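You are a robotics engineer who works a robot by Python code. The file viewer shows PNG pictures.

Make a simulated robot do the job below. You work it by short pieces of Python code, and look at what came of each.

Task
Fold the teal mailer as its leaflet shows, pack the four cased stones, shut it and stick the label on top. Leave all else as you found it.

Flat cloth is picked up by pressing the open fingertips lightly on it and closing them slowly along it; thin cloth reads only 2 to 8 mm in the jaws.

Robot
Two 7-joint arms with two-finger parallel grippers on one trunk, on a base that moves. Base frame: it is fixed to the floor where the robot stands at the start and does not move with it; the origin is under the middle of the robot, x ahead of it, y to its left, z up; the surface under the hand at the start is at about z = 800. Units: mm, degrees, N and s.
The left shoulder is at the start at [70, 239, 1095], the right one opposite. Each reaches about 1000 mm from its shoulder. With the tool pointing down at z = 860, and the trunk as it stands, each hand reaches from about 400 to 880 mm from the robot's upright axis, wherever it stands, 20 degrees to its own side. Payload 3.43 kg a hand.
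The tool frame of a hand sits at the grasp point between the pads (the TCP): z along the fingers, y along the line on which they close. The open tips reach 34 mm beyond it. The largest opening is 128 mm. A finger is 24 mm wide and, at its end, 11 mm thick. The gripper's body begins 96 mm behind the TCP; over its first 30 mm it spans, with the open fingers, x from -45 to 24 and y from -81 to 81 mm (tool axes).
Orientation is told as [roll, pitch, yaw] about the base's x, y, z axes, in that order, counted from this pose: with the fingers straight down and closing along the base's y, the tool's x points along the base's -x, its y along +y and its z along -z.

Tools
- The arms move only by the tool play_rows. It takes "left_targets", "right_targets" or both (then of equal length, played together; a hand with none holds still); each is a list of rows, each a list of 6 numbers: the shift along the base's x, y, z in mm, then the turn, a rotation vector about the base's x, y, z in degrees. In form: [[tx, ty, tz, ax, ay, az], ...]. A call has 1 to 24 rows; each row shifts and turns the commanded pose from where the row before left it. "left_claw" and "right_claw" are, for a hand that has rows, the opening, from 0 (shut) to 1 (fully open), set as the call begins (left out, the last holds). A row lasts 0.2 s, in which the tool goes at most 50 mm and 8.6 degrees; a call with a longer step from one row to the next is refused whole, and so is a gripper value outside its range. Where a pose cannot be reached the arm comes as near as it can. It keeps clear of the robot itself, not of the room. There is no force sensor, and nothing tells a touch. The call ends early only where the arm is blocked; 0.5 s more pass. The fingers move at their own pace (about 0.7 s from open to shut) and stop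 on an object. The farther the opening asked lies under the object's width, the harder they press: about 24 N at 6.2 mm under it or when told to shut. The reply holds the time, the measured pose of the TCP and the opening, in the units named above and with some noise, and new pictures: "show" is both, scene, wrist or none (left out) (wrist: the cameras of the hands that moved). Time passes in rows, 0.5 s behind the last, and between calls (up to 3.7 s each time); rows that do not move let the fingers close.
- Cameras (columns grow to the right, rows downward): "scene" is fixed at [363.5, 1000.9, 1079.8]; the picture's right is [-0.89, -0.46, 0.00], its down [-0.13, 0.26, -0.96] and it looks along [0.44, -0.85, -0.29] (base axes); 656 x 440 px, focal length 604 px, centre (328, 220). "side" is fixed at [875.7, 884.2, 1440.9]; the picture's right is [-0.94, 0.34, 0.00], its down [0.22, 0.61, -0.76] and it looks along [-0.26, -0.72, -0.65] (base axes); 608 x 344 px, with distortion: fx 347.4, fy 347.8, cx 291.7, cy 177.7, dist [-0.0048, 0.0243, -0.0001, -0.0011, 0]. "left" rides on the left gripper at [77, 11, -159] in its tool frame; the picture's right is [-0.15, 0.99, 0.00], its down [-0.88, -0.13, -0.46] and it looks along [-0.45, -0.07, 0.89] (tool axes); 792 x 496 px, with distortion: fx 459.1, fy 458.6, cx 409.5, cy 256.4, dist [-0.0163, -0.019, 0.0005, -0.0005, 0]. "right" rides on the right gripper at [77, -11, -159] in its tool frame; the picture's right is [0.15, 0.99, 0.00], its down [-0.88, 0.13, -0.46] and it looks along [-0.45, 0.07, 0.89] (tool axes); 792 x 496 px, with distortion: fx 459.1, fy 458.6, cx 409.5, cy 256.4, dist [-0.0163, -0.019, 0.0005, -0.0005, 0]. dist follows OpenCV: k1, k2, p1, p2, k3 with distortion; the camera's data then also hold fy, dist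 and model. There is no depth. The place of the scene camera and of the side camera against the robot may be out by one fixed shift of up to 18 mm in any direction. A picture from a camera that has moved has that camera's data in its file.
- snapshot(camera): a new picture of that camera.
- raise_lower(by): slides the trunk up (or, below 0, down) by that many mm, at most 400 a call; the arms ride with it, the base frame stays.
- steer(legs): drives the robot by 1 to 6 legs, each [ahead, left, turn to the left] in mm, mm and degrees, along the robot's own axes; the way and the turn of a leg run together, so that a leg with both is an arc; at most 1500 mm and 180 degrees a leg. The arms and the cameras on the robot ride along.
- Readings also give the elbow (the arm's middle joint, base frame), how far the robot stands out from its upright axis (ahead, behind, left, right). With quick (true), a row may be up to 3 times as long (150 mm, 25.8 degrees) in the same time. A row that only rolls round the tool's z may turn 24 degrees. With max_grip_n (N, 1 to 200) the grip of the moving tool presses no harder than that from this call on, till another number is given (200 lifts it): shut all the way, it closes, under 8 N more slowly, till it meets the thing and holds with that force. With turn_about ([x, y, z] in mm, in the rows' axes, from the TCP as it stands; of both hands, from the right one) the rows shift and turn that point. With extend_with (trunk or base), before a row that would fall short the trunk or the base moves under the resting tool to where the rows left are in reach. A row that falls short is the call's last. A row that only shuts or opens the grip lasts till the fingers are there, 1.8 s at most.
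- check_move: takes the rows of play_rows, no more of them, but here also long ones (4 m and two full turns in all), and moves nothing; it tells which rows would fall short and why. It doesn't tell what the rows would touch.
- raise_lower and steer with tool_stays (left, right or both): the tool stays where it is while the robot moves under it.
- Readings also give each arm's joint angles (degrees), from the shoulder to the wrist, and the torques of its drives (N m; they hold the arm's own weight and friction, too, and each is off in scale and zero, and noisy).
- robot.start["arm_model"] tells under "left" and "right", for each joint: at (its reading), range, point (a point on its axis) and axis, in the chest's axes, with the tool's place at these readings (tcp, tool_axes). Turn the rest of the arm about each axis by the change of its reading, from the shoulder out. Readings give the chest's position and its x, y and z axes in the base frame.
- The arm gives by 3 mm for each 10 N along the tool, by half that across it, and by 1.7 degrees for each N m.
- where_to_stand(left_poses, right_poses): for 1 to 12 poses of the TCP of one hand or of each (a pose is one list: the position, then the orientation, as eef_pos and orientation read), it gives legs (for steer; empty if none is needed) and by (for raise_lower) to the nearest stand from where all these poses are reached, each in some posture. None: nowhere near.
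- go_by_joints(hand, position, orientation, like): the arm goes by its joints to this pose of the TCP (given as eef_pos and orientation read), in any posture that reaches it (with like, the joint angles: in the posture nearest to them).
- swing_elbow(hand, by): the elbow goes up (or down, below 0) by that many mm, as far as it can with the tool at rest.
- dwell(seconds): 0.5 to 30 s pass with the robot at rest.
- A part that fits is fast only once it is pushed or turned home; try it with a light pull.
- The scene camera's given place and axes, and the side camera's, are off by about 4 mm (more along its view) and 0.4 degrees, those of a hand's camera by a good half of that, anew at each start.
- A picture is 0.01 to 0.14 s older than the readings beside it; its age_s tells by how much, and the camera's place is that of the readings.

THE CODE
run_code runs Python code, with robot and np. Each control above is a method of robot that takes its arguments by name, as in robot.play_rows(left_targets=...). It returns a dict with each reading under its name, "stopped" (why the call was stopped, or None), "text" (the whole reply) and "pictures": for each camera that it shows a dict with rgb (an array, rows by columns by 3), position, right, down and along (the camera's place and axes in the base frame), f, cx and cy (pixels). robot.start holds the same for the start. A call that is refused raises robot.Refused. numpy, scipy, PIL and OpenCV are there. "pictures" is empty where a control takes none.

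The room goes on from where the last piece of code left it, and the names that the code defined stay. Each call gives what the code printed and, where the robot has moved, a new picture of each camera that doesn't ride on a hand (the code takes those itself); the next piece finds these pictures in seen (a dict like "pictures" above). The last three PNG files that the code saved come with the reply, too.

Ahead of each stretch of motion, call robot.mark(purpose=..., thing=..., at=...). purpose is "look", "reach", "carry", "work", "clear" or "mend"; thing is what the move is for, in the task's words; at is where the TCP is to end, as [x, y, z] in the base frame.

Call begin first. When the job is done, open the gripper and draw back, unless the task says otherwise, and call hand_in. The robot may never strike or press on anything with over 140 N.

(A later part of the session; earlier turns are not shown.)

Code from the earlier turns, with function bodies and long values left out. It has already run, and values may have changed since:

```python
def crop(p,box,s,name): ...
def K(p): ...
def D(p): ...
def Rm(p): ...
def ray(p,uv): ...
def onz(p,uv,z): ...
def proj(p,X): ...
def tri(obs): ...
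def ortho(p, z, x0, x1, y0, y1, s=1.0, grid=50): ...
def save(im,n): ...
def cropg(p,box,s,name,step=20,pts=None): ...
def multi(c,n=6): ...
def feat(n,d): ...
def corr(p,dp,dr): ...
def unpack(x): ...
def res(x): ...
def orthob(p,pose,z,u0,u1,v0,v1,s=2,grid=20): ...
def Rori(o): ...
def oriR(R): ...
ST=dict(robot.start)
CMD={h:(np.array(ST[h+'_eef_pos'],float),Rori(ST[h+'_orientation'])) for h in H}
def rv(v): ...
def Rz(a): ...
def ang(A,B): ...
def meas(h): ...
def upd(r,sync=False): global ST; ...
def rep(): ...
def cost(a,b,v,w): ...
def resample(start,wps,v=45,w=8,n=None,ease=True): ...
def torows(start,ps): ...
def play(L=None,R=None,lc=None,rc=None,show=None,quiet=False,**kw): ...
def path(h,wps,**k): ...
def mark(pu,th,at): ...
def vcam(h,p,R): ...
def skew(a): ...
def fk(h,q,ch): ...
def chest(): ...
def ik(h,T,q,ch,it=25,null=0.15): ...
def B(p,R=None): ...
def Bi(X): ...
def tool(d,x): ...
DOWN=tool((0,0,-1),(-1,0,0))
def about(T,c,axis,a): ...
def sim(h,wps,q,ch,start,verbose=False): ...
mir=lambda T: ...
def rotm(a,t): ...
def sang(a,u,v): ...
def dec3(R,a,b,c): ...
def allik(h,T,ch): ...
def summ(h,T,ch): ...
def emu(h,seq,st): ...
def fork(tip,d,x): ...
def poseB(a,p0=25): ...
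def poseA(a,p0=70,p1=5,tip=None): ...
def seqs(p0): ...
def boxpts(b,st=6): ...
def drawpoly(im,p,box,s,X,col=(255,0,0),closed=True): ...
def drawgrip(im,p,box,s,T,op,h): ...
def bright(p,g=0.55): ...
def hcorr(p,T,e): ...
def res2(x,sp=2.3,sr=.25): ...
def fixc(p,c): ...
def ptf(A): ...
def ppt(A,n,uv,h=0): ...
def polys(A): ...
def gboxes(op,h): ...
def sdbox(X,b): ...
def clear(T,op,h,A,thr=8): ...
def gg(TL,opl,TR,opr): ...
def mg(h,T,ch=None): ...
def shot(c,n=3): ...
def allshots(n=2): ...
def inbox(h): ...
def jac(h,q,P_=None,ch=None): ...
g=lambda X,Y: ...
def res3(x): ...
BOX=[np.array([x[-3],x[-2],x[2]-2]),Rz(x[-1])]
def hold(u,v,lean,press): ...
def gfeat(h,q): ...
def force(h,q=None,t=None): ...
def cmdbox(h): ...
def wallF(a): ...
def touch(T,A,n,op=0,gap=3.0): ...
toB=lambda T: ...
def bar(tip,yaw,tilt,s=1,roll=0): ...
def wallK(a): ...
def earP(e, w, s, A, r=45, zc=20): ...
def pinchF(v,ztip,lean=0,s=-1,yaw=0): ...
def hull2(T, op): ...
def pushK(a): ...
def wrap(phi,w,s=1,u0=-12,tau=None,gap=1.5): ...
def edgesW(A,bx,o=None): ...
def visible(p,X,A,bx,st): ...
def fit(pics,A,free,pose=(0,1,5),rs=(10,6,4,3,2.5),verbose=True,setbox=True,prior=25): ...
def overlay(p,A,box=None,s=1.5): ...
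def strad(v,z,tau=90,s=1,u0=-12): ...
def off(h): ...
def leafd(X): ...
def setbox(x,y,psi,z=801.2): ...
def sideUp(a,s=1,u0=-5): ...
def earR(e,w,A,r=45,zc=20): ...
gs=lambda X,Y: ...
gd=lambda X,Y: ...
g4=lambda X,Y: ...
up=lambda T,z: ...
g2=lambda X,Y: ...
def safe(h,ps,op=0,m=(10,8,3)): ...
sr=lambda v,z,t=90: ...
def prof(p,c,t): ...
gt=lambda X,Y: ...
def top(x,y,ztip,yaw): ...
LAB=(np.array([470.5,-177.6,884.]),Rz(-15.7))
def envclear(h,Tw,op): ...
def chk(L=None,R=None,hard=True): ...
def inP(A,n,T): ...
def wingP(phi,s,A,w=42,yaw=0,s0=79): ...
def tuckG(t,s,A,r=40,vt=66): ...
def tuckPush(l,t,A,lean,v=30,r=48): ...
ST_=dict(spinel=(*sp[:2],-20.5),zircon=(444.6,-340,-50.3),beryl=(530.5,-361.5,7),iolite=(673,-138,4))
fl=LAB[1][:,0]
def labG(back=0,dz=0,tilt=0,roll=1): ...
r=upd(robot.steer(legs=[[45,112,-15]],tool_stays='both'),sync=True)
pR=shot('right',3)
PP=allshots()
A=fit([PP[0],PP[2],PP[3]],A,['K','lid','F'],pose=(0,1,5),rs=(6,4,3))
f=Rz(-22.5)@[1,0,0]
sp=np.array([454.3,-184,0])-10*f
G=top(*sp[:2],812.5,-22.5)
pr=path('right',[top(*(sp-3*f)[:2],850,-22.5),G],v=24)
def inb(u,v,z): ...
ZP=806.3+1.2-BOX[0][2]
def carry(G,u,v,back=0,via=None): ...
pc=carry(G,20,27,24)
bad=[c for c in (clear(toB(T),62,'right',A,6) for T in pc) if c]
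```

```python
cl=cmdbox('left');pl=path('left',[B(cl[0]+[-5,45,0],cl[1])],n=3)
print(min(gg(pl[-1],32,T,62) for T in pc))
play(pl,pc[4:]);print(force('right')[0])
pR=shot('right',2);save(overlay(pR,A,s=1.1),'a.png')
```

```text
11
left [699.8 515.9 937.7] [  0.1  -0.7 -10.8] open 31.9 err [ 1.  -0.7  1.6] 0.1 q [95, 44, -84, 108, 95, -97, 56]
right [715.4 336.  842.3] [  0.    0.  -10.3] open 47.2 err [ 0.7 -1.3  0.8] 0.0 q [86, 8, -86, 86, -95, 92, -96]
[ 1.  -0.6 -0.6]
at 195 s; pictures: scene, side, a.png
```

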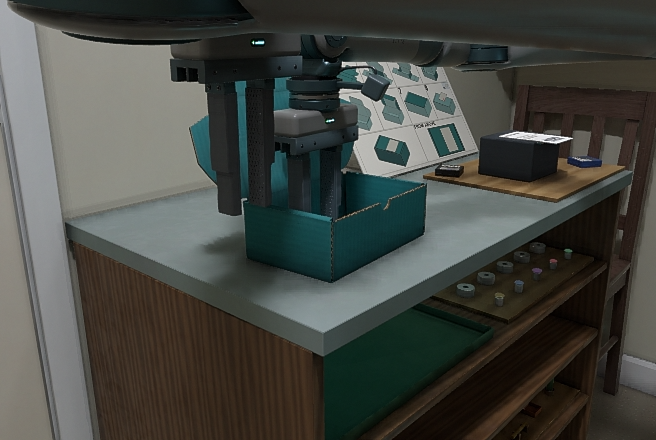

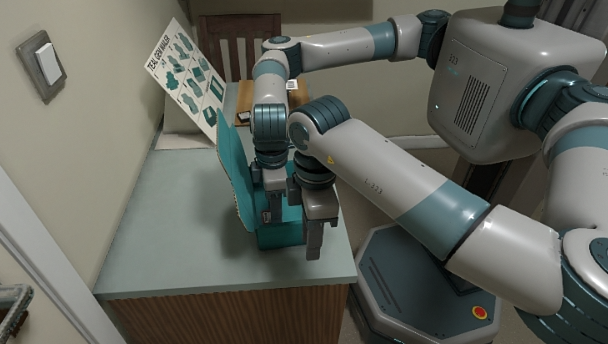

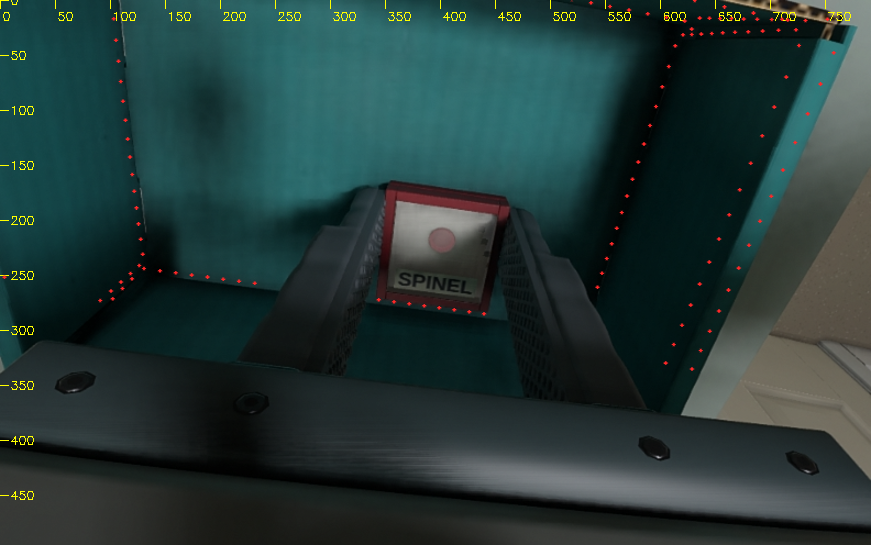

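```python
def fetch(name,G,u,v,via=None):
    c=CMD['right'];cb=Bi(c[0])
    wp=[(c[0]+[0,0,86],c[1]),inb(cb[0]-18,min(cb[1],-10)-70,104)]+(via or [])+[(G[0]+[0,0,88],G[1]),(G[0]+[0,0,20],G[1])]
    pr=resample(c,wp,v=45);pr+=resample(pr[-1],[G],n=2)
    pc=carry(G,u,v,0,via[::-1] if via else None);safe('right',pr+pc,64,m=(10,8,5));chk(R=pr);chk(R=pr[::3]+pc)
    bad=[k for k in (clear(toB(T),62,'right',A,4) for T in pr+pc) if k];g=min(gg(meas('left'),32,T,62) for T in pr+pc);print(bad,g);assert not bad and g>5
    mark('reach',name+' case',G[0]);play(R=[c]+pr,rc=63,quiet=True);print('at',meas('right')[0]-G[0])
    p=shot('right',2)
    mark('carry',name+' case',pc[-1][0]);play(R=[G]*2+pc,rc=41);assert 43<ST['right_opening']<50
    return p
p1=fetch('zircon',top(444.6,-340,812.5,-50.3),30,-45)
p2=shot('right',2);save(np.hstack([p1['rgb'],p2['rgb']]),'a.png')
```

```text
env right [199  15   8]
every row is in reach
every row is in reach
[] 11
at [ 0.2 -1.1  1.2]
left [699.5 517.  938.1] [  0.1  -0.7 -10.8] open 31.9 err [0.7 0.4 2. ] 0.1 q [95, 44, -84, 108, 95, -98, 56]
right [711.3 263.3 843.4] [ -0.1   0.  -10.5] open 47.1 err [-0.3 -1.4  1.9] 0.2 q [86, 17, -86, 93, -94, 93, -98]
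at 207 s; pictures: scene, side, a.png
```

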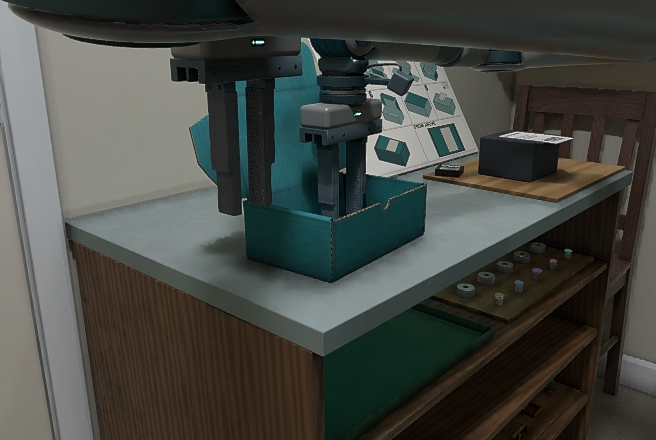

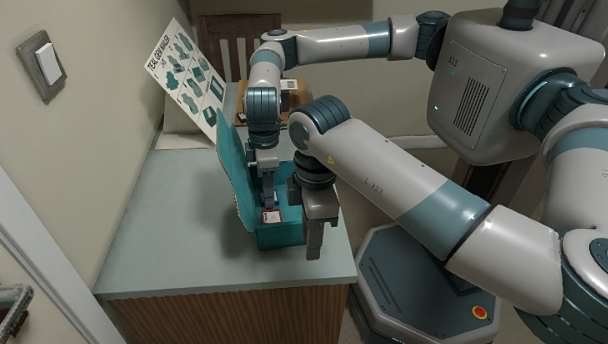

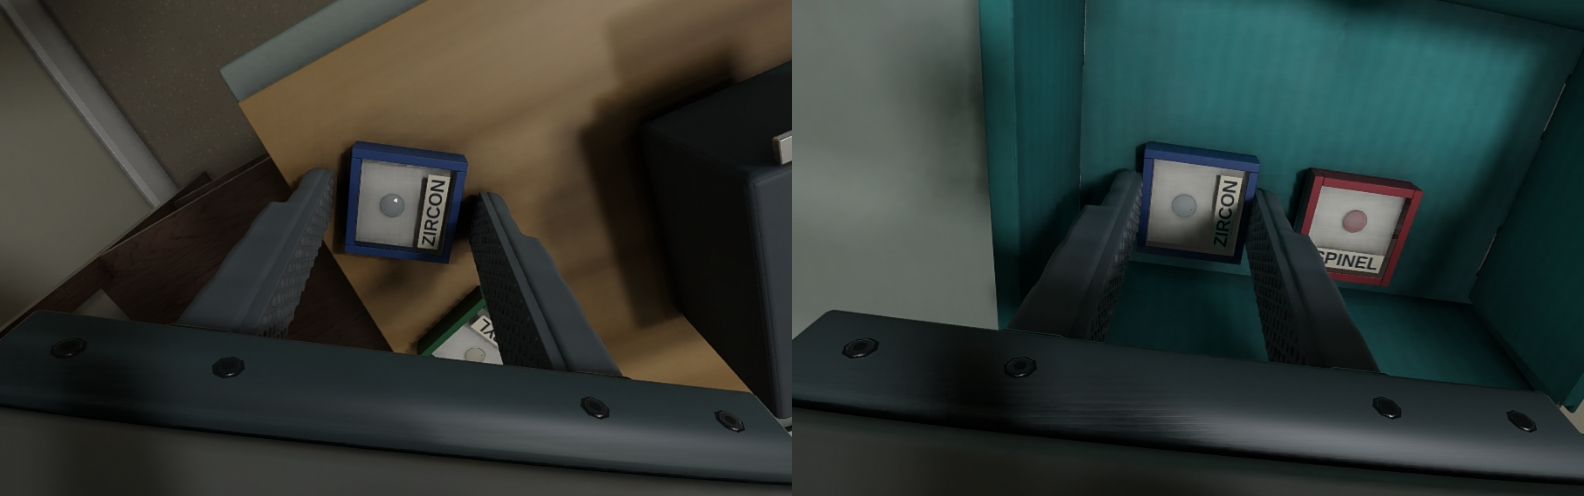

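```python
p1=fetch('beryl',top(530.5,-361.5,812.5,7),-23,27);p2=shot('right',2)
X=[onz(p2,uv,819) for uv in [(409,256)]]
save(np.hstack([p1['rgb'],p2['rgb']]),'a.png')
```

```text
env right [136  15   8]
right hand would fall short: row 16, 17 (row 16: joint 7 at its end (1 is at the shoulder); short by 11.0 mm and 1.0 degrees; another posture of the arm reaches the last pose; with extend_with the robot looks for a place from which the rows are in reach)
Traceback (most recent call last):
  File "code92", line 2, in <module>
    p1=fetch('beryl',top(530.5,-361.5,812.5,7),-23,27);p2=shot('right',2)
  File "code91", line 6, in fetch
    pc=carry(G,u,v,0,via[::-1] if via else None);safe('right',pr+pc,64,m=(10,8,5));chk(R=pr);chk(R=pr[::3]+pc)
                                                                                   ~~~^^^^^^
  File "code87", line 11, in chk
    if hard: assert t.startswith('every row'),t
                    ~~~~~~~~~~~~^^^^^^^^^^^^^
AssertionError: right hand would fall short: row 16, 17 (row 16: joint 7 at its end (1 is at the shoulder); short by 11.0 mm and 1.0 degrees; another posture of the arm reaches the last pose; with extend_with the robot looks for a place from which the rows are in reach)
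at 207 s; pictures: scene, side
```

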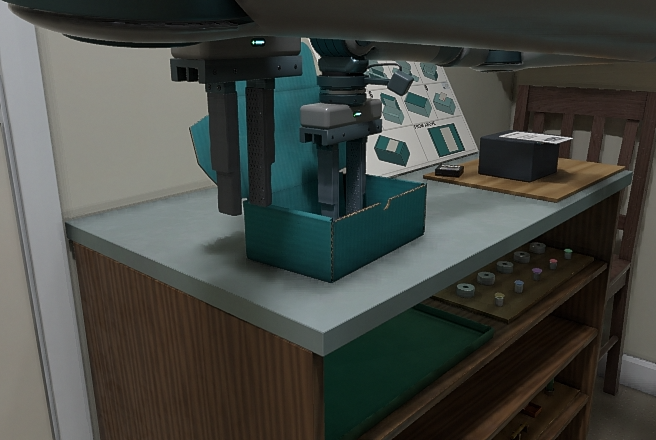

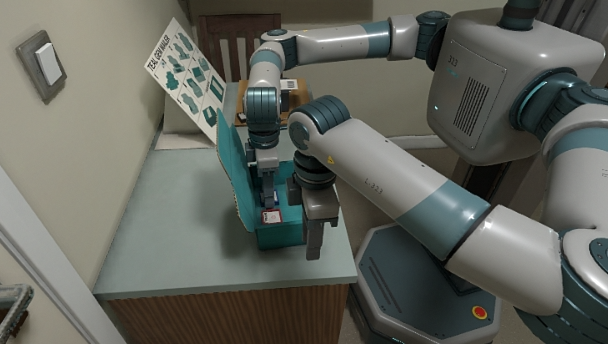

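```python
import inspect
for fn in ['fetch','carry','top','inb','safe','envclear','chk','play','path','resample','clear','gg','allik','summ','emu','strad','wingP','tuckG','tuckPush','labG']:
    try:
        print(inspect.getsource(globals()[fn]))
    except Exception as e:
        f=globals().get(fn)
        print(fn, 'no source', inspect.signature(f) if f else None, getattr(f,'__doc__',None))
print(rep())
print(A,BOX)
```

```text
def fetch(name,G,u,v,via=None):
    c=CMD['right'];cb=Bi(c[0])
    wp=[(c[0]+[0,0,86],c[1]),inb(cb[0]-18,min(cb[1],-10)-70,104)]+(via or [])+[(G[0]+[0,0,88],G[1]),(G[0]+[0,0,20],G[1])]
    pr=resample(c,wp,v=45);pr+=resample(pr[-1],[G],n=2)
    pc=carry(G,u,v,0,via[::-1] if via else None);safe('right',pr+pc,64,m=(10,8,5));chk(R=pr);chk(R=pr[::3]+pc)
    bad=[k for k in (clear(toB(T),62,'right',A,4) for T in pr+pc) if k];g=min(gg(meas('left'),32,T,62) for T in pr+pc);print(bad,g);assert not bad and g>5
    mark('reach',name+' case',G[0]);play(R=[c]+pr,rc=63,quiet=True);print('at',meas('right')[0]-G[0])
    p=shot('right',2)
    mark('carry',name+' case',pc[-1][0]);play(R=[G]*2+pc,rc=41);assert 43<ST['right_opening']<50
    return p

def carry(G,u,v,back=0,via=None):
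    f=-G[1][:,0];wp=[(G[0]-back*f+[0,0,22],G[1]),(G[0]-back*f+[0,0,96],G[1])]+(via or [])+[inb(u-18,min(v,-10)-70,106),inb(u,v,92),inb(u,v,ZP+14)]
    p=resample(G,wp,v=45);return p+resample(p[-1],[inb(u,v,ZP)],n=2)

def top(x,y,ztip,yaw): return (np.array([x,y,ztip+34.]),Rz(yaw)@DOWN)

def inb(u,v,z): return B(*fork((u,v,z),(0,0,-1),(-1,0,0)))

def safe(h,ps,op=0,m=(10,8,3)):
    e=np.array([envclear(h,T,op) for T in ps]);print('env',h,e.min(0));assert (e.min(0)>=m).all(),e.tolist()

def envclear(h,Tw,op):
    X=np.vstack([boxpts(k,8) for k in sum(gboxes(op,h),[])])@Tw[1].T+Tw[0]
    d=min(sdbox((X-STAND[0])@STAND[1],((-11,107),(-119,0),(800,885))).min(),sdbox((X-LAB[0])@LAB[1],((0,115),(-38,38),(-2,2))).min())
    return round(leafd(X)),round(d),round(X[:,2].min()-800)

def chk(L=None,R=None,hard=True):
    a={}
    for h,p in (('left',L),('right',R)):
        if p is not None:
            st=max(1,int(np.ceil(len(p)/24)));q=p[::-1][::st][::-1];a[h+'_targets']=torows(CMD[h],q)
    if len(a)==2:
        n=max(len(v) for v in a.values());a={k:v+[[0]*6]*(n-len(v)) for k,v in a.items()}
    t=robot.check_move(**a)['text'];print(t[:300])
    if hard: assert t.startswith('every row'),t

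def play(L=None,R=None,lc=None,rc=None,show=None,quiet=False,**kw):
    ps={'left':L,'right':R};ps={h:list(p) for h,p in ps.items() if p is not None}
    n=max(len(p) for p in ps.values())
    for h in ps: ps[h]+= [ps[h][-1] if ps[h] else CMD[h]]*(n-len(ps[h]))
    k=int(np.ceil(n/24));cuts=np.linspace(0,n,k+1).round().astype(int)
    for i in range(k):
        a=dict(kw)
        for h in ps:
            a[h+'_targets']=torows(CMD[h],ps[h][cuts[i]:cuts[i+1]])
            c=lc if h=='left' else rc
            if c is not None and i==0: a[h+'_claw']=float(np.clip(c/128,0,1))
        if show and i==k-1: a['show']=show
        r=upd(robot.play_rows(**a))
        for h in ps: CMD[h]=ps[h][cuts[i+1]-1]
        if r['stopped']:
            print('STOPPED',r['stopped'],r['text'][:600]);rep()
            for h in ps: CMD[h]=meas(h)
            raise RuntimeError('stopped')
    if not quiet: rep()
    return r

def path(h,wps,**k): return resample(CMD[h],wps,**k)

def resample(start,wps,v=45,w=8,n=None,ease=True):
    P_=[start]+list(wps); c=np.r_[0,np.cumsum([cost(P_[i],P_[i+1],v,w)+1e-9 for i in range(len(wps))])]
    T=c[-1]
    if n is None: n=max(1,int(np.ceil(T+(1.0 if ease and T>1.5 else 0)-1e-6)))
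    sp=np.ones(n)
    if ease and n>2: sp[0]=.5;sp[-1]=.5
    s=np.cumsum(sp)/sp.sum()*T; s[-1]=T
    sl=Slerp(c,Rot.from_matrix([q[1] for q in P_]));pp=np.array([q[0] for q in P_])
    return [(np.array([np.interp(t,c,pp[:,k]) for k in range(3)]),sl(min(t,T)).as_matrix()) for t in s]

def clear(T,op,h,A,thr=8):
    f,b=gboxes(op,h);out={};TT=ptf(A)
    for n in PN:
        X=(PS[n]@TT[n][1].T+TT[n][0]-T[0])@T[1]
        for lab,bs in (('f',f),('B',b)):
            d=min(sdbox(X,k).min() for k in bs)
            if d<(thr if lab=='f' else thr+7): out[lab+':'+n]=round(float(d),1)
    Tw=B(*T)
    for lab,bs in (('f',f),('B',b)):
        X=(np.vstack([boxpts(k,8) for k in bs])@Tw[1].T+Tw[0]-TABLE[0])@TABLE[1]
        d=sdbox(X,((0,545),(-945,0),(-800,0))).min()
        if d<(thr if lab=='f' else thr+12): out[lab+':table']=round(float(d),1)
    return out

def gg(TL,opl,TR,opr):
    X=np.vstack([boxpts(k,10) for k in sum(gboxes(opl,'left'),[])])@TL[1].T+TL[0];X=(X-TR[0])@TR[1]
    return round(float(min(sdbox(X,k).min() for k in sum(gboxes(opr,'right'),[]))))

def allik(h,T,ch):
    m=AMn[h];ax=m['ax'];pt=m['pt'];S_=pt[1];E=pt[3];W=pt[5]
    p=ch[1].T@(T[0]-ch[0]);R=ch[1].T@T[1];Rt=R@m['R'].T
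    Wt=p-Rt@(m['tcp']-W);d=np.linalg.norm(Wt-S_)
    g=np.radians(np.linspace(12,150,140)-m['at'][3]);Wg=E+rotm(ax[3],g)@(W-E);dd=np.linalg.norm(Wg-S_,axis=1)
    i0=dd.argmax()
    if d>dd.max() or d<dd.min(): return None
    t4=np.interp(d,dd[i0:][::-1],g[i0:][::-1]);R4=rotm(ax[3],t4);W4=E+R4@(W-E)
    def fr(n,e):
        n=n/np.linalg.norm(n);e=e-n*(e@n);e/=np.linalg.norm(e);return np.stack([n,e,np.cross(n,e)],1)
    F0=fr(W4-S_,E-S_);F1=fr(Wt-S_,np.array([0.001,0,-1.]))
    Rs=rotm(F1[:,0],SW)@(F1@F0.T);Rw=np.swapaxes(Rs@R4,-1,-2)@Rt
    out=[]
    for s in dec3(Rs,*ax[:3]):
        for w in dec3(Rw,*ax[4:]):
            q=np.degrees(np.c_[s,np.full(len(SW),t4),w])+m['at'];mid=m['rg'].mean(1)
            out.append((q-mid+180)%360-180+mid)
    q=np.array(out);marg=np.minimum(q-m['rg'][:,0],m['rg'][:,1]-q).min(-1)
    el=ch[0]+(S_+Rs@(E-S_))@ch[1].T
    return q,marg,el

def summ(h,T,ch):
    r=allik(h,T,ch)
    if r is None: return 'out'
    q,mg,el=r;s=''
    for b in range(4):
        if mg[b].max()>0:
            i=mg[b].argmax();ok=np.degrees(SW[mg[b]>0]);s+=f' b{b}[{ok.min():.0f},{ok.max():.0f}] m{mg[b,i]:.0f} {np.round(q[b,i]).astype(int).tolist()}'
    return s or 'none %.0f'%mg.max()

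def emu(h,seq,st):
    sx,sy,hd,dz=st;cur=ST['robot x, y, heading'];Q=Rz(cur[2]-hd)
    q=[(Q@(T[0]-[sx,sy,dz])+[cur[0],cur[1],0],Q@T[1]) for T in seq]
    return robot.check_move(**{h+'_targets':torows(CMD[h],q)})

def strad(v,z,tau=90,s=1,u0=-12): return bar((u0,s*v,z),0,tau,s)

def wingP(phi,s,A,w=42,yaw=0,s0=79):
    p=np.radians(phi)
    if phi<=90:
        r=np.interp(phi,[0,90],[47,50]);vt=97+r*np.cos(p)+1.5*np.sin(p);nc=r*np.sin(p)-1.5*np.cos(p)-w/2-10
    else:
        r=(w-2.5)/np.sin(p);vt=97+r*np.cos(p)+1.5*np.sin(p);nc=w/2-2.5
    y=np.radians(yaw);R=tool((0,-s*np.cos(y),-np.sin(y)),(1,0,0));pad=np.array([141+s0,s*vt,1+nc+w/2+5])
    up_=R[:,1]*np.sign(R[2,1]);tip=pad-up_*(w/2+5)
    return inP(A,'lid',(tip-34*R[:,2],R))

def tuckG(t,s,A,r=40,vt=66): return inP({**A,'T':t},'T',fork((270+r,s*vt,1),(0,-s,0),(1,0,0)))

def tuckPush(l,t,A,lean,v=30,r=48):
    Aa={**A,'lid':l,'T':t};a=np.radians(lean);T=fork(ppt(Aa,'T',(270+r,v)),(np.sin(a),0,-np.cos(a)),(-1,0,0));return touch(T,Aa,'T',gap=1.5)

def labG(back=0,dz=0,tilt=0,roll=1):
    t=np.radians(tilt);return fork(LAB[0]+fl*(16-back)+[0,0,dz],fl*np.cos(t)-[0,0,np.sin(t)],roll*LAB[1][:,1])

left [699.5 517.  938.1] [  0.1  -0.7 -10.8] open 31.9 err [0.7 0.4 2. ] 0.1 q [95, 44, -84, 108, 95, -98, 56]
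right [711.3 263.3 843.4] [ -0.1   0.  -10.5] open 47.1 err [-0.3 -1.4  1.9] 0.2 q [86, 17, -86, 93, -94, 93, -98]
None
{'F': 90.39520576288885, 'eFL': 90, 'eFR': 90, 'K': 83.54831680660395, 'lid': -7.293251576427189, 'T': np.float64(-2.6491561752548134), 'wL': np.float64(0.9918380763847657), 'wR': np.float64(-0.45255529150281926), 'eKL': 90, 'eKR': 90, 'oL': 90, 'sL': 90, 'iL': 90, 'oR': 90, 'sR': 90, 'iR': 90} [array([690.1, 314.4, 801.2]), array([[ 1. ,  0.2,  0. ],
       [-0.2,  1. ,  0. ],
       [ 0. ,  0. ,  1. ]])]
at 207 s; pictures: none, as the robot has not moved
```

```python
P=allshots()
from PIL import Image
for n,p in zip(['l','r','sc','sd'],P):
    Image.fromarray(p['rgb']).save(f'/tmp/{n}.png')
im=Image.fromarray(P[3]['rgb']).resize((1216,688),Image.LANCZOS);im.save('/tmp/sd2.png')
im=Image.fromarray(P[2]['rgb']).resize((1312,880),Image.LANCZOS);im.save('/tmp/sc2.png')
Image.fromarray(P[1]['rgb']).save('/tmp/r2.png')
```

```text
at 207 s; pictures: sd2.png, sc2.png, r2.png
```

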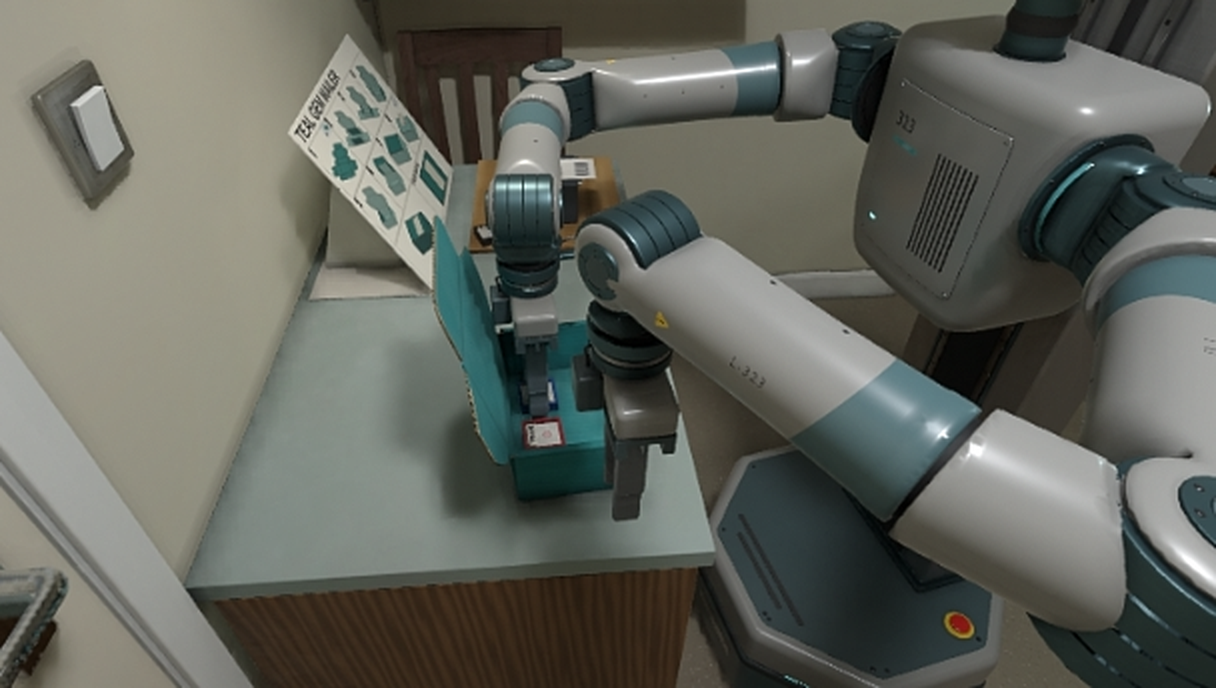

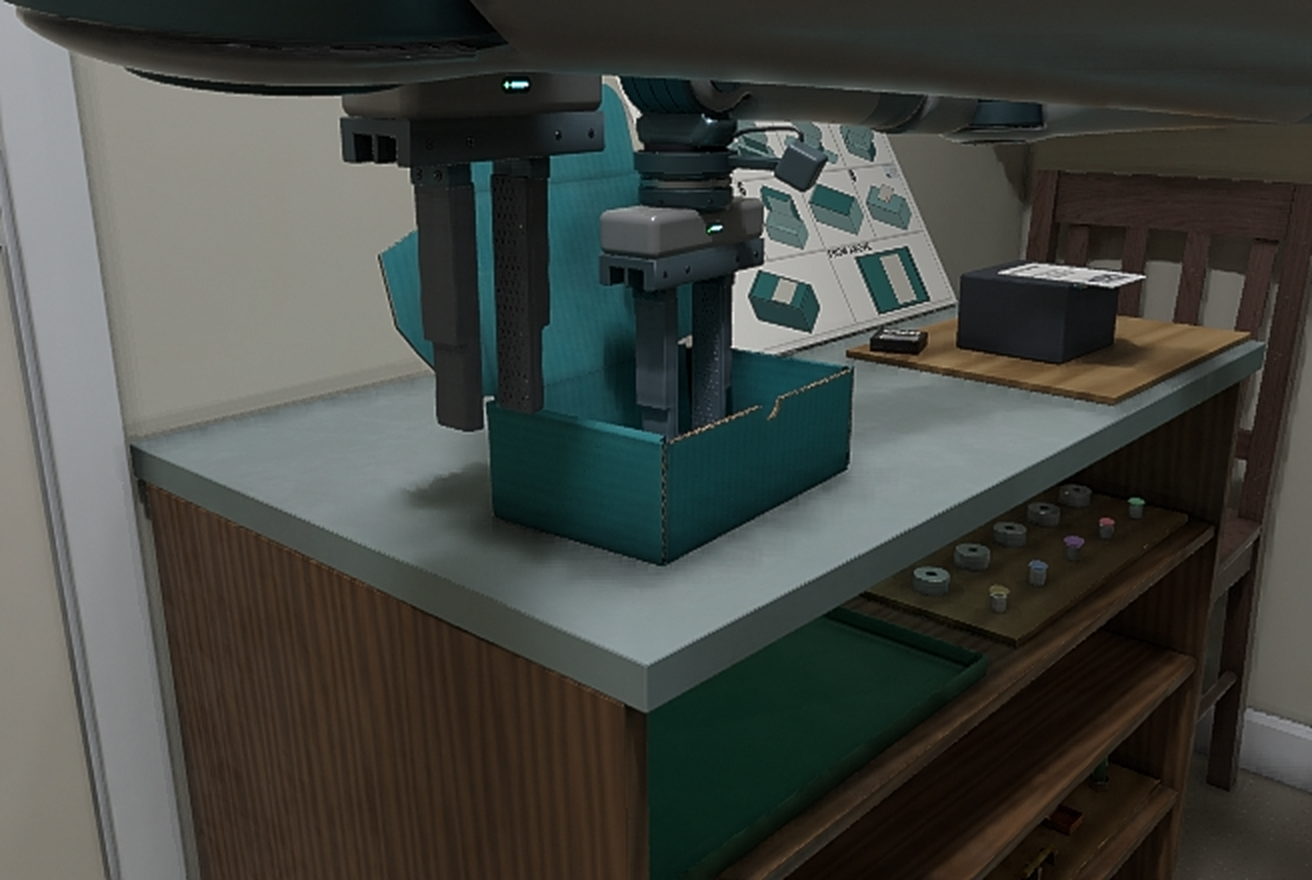

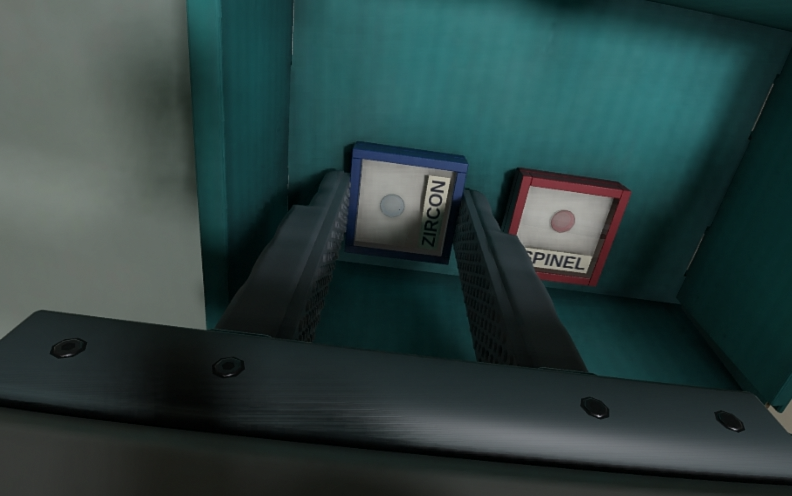

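```python
def plan_fetch(G,u,v,via=None):
    c=CMD['right'];cb=Bi(c[0])
    wp=[(c[0]+[0,0,86],c[1]),inb(cb[0]-18,min(cb[1],-10)-70,104)]+(via or [])+[(G[0]+[0,0,88],G[1]),(G[0]+[0,0,20],G[1])]
    pr=resample(c,wp,v=45);pr+=resample(pr[-1],[G],n=2)
    pc=carry(G,u,v,0,via[::-1] if via else None)
    e=np.array([envclear('right',T,64) for T in pr+pc]);print(len(pr),len(pc),e.min(0))
    chk(R=pr,hard=False);chk(R=pr[::3]+pc,hard=False)
    print([k for k in (clear(toB(T),62,'right',A,4) for T in pr+pc) if k],min(gg(meas('left'),32,T,62) for T in pr+pc))
    return pr,pc
for G in (top(530.5,-361.5,812.5,-83),top(673,-138,812.5,4)):
    pr,pc=plan_fetch(G,-23,27)
    print(np.array([T[0] for T in pr]).round().tolist())
```

```text
21 23 [118  16   8]
every row is in reach
every row is in reach
[] 12
[[712.0, 265.0, 864.0], [712.0, 265.0, 909.0], [701.0, 241.0, 932.0], [682.0, 201.0, 939.0], [670.0, 158.0, 939.0], [659.0, 114.0, 938.0], [647.0, 71.0, 938.0], [635.0, 28.0, 938.0], [624.0, -16.0, 937.0], [612.0, -59.0, 937.0], [600.0, -102.0, 937.0], [589.0, -146.0, 936.0], [577.0, -189.0, 936.0], [565.0, -232.0, 936.0], [554.0, -275.0, 935.0], [542.0, -319.0, 935.0], [530.0, -362.0, 934.0], [530.0, -362.0, 889.0], [530.0, -362.0, 866.0], [530.0, -362.0, 856.0], [530.0, -362.0, 846.0]]
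16 18 [58 42  8]
every row is in reach
every row is in reach
[] 12
[[712.0, 265.0, 863.0], [712.0, 265.0, 907.0], [702.0, 245.0, 931.0], [684.0, 206.0, 938.0], [680.0, 163.0, 939.0], [679.0, 120.0, 938.0], [678.0, 76.0, 937.0], [677.0, 33.0, 937.0], [676.0, -11.0, 936.0], [675.0, -54.0, 936.0], [674.0, -97.0, 935.0], [673.0, -138.0, 932.0], [673.0, -138.0, 888.0], [673.0, -138.0, 866.0], [673.0, -138.0, 856.0], [673.0, -138.0, 846.0]]
at 207 s; pictures: scene, side
```

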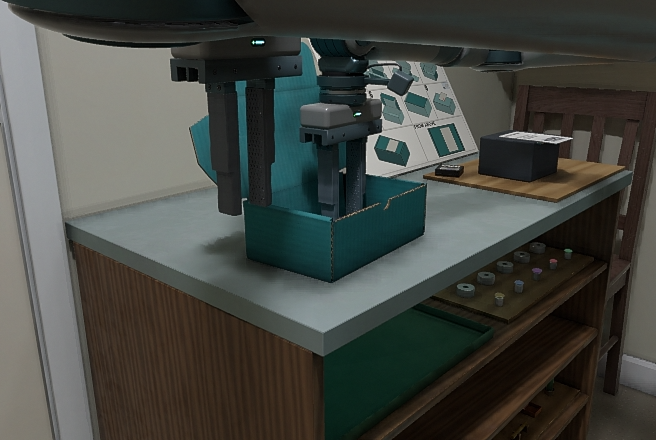

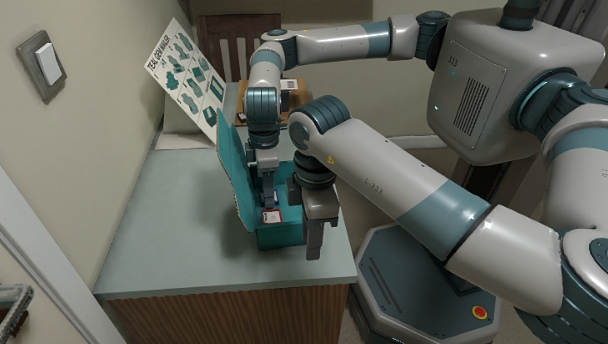

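```python
G=top(530.5,-361.5,812.5,-83)
c=CMD['right'];cb=Bi(c[0])
via=[(np.array([600,-110,948.]),Rz(-48)@DOWN)]
wp=[(c[0]+[0,0,86],c[1]),inb(cb[0]-18,min(cb[1],-10)-70,104)]+via+[(G[0]+[0,0,96],G[1]),(G[0]+[0,0,60],G[1])]
pr=resample(c,wp,v=45)
safe('right',pr,64,m=(10,8,5));chk(R=pr)
bad=[k for k in (clear(toB(T),62,'right',A,4) for T in pr) if k];g=min(gg(meas('left'),32,T,62) for T in pr);print(bad,g);assert not bad and g>5
mark('reach','beryl case',G[0]);play(R=[c]+pr,rc=63)
p=shot('right',2)
im=ortho(p,823.5,460,600,-430,-290,s=5,grid=10)
save(im,'/tmp/o.png');save(p['rgb'],'/tmp/r.png')
```

```text
env right [137  25  29]
every row is in reach
[] 84
left [700.3 515.5 939. ] [  0.2  -0.7 -10.8] open 31.9 err [ 1.5 -1.1  2.9] 0.0 q [95, 44, -84, 108, 95, -97, 56]
right [ 531.1 -362.4  909.3] [  0.2  -0.1 -83. ] open 63.2 err [ 0.6 -0.9  2.8] 0.2 q [84, 86, -76, 94, -90, 98, -93]
at 213 s; pictures: scene, side, o.png, r.png
```

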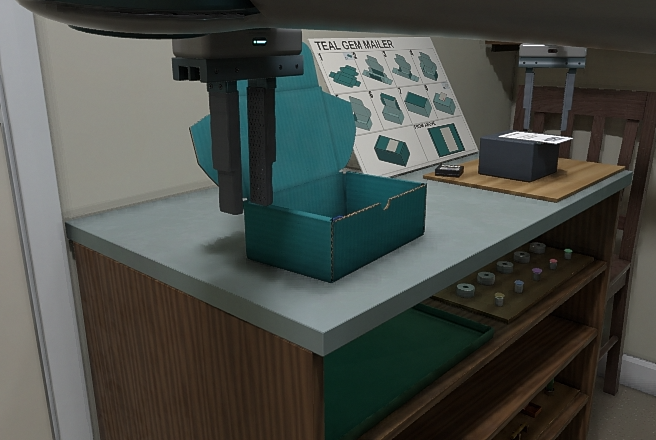

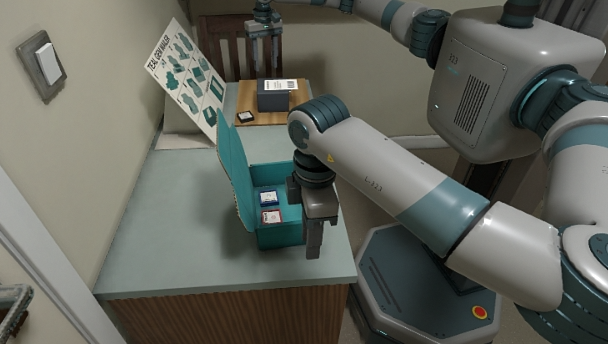

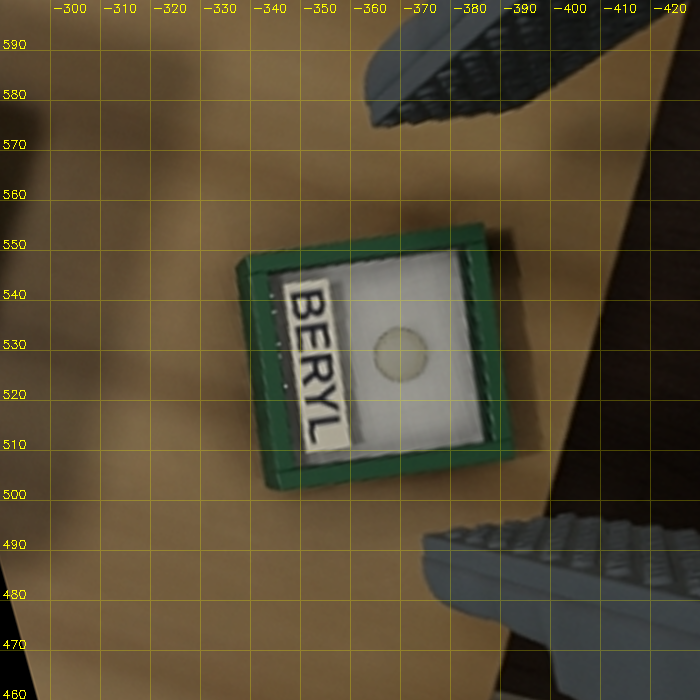

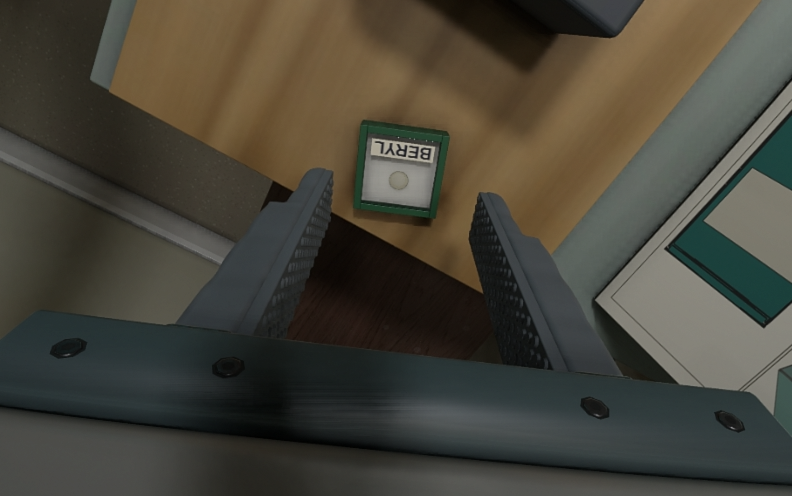

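```python
G=top(529,-365.5,812.5,-82.5)
pr=resample(CMD['right'],[(G[0]+[0,0,20],G[1])],n=2);pr+=resample(pr[-1],[G],n=2)
via=[(np.array([600,-110,948.]),Rz(-48)@DOWN)]
pc=carry(G,-23,27,0,via)
safe('right',pr+pc,64,m=(10,8,5));chk(R=pr+pc)
bad=[k for k in (clear(toB(T),62,'right',A,4) for T in pr+pc) if k];g=min(gg(meas('left'),32,T,62) for T in pr+pc);print(bad,g);assert not bad and g>5
mark('reach','beryl case',G[0]);play(R=pr,quiet=True);print(meas('right')[0]-G[0])
mark('carry','beryl case',pc[-1][0]);play(R=[G]*2+pc,rc=41);assert 43<ST['right_opening']<50
p=shot('right',2);save(p['rgb'],'/tmp/r.png')
```

```text
env right [119  26   8]
every row is in reach
[] 10
[-0.4 -1.2  0.8]
left [699.4 517.1 937.5] [  0.1  -0.7 -10.8] open 31.9 err [0.6 0.5 1.4] 0.1 q [95, 44, -84, 108, 96, -98, 56]
right [672.8 345.  842.8] [ -0.1   0.  -10.6] open 47.1 err [ 0.4 -0.   1.3] 0.3 q [86, 9, -87, 94, -94, 93, -88]
at 221 s; pictures: scene, side, r.png
```

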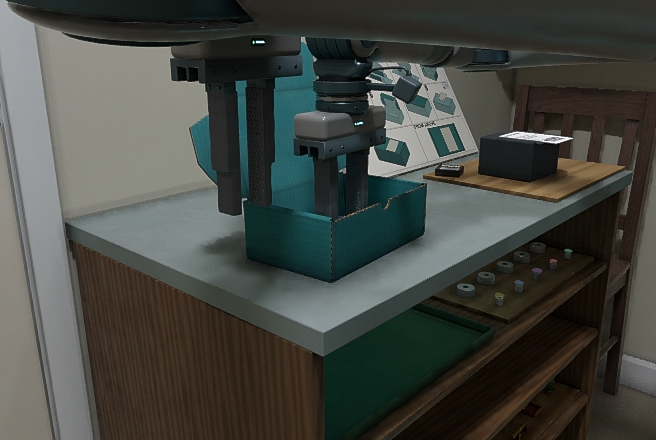

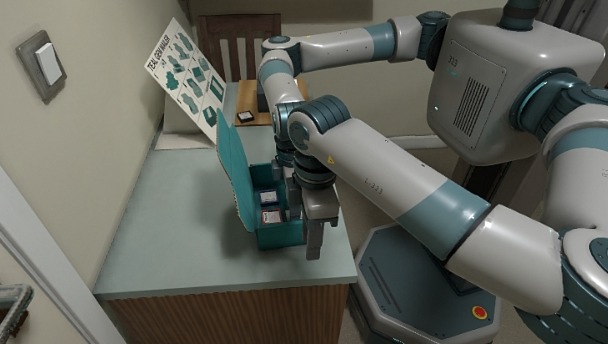

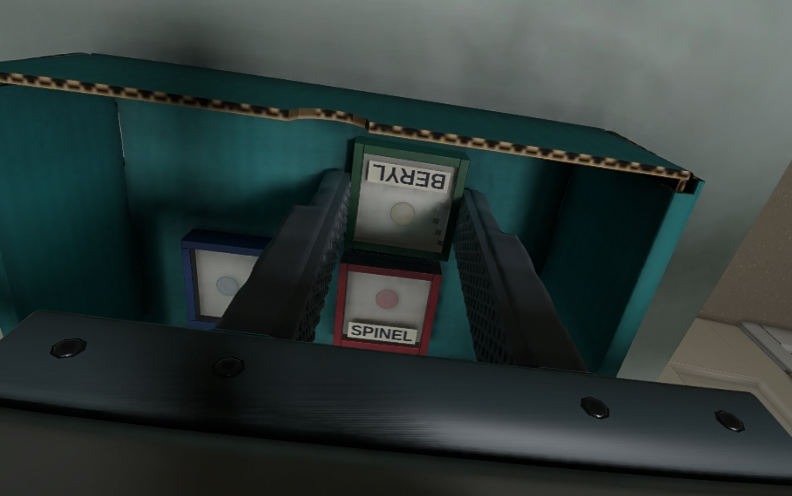

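```python
G=top(673,-138,812.5,4)
c=CMD['right'];cb=Bi(c[0])
wp=[(c[0]+[0,0,86],c[1]),inb(cb[0]-4,min(cb[1],-10)-70,104),(G[0]+[0,0,88],G[1]),(G[0]+[0,0,50],G[1])]
pr=resample(c,wp,v=45)
safe('right',pr,64,m=(10,8,5));chk(R=pr)
bad=[k for k in (clear(toB(T),62,'right',A,4) for T in pr) if k];g=min(gg(meas('left'),32,T,62) for T in pr);print(bad,g);assert not bad and g>5
mark('reach','iolite case',G[0]);play(R=[c]+pr,rc=63)
p=shot('right',2)
im=ortho(p,823.5,600,740,-210,-70,s=5,grid=10)
save(im,'/tmp/o.png');save(p['rgb'],'/tmp/r.png')
```

```text
env right [79 42 29]
every row is in reach
[] 12
left [699.  514.6 937.1] [  0.1  -0.7 -10.8] open 31.9 err [ 0.2 -2.   1. ] 0.1 q [95, 44, -84, 108, 95, -97, 56]
right [ 672.8 -140.3  898.8] [ 0.1 -0.1  3.8] open 63.0 err [-0.2 -2.3  2.3] 0.2 q [86, 61, -78, 98, -91, 98, -150]
at 225 s; pictures: scene, side, o.png, r.png
```

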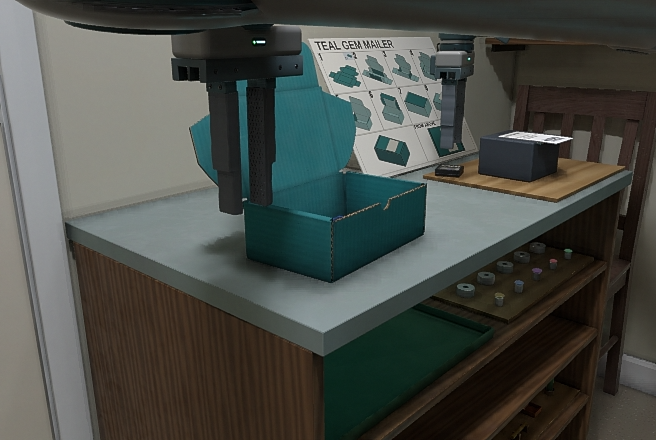

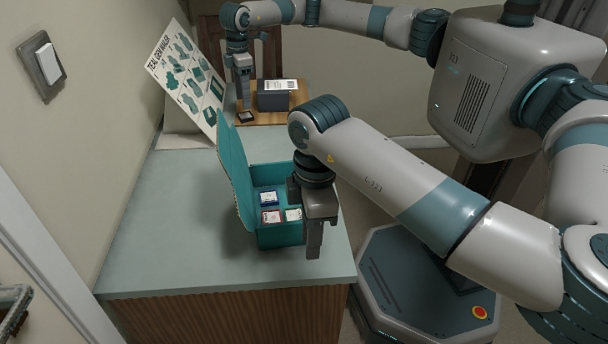

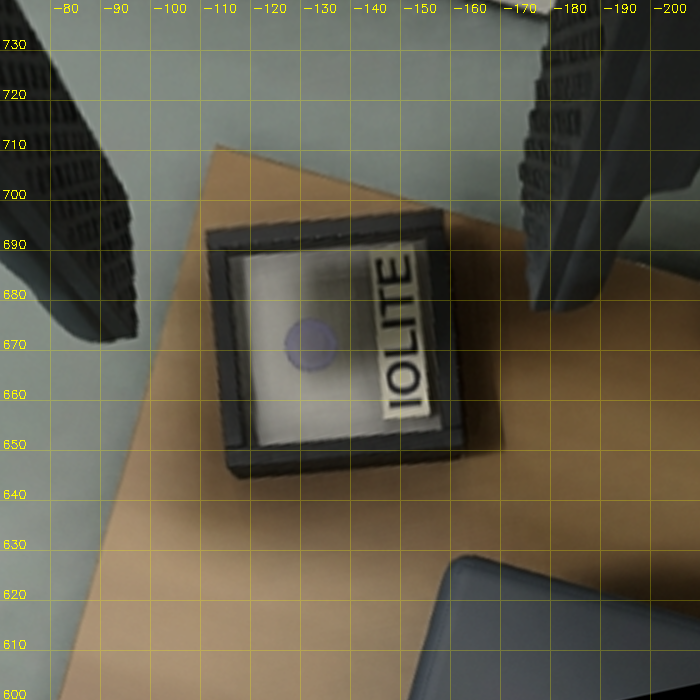

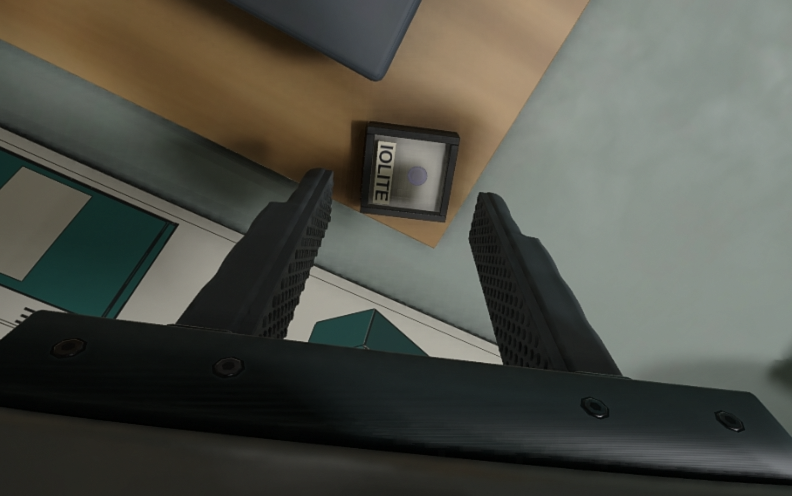

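```python
G=top(672.5,-136.5,812.5,4.7)
pr=resample(CMD['right'],[(G[0]+[0,0,20],G[1])],n=1);pr+=resample(pr[-1],[G],n=2)
pc=carry(G,-23,-45,0,None)
safe('right',pr+pc,64,m=(10,8,5));chk(R=pr+pc)
bad=[k for k in (clear(toB(T),62,'right',A,4) for T in pr+pc) if k];g=min(gg(meas('left'),32,T,62) for T in pr+pc);print(bad,g);assert not bad and g>5
mark('reach','iolite case',G[0]);play(R=pr,quiet=True);print(meas('right')[0]-G[0])
mark('carry','iolite case',pc[-1][0]);play(R=[G]*2+pc,rc=41);assert 43<ST['right_opening']<50
P=allshots();save(P[1]['rgb'],'/tmp/r.png')
A=fit(P,A,['F','K','lid','T','wL','wR'],pose=(0,1,5)) if False else A
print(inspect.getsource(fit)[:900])
```

```text
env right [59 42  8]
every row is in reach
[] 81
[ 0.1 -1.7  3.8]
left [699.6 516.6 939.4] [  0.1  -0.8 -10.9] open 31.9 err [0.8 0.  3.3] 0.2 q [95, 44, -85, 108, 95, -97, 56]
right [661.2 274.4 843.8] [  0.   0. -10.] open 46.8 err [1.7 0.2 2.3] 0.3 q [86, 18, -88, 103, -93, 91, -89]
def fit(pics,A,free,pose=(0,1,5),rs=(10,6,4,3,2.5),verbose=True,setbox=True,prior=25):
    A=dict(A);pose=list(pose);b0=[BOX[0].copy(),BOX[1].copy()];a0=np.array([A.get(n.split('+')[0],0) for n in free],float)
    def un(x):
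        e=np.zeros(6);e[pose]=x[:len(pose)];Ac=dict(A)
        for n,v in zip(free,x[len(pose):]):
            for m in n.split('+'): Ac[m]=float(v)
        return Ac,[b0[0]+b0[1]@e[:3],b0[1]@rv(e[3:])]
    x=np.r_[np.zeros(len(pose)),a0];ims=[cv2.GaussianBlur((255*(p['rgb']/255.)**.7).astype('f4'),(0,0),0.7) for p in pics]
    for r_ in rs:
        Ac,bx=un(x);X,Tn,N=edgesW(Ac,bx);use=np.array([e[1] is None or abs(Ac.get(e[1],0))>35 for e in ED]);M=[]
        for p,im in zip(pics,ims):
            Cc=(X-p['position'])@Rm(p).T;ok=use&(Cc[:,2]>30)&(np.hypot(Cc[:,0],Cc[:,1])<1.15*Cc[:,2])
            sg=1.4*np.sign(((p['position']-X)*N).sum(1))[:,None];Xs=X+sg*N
at 230 s; pictures: scene, side, r.png
```

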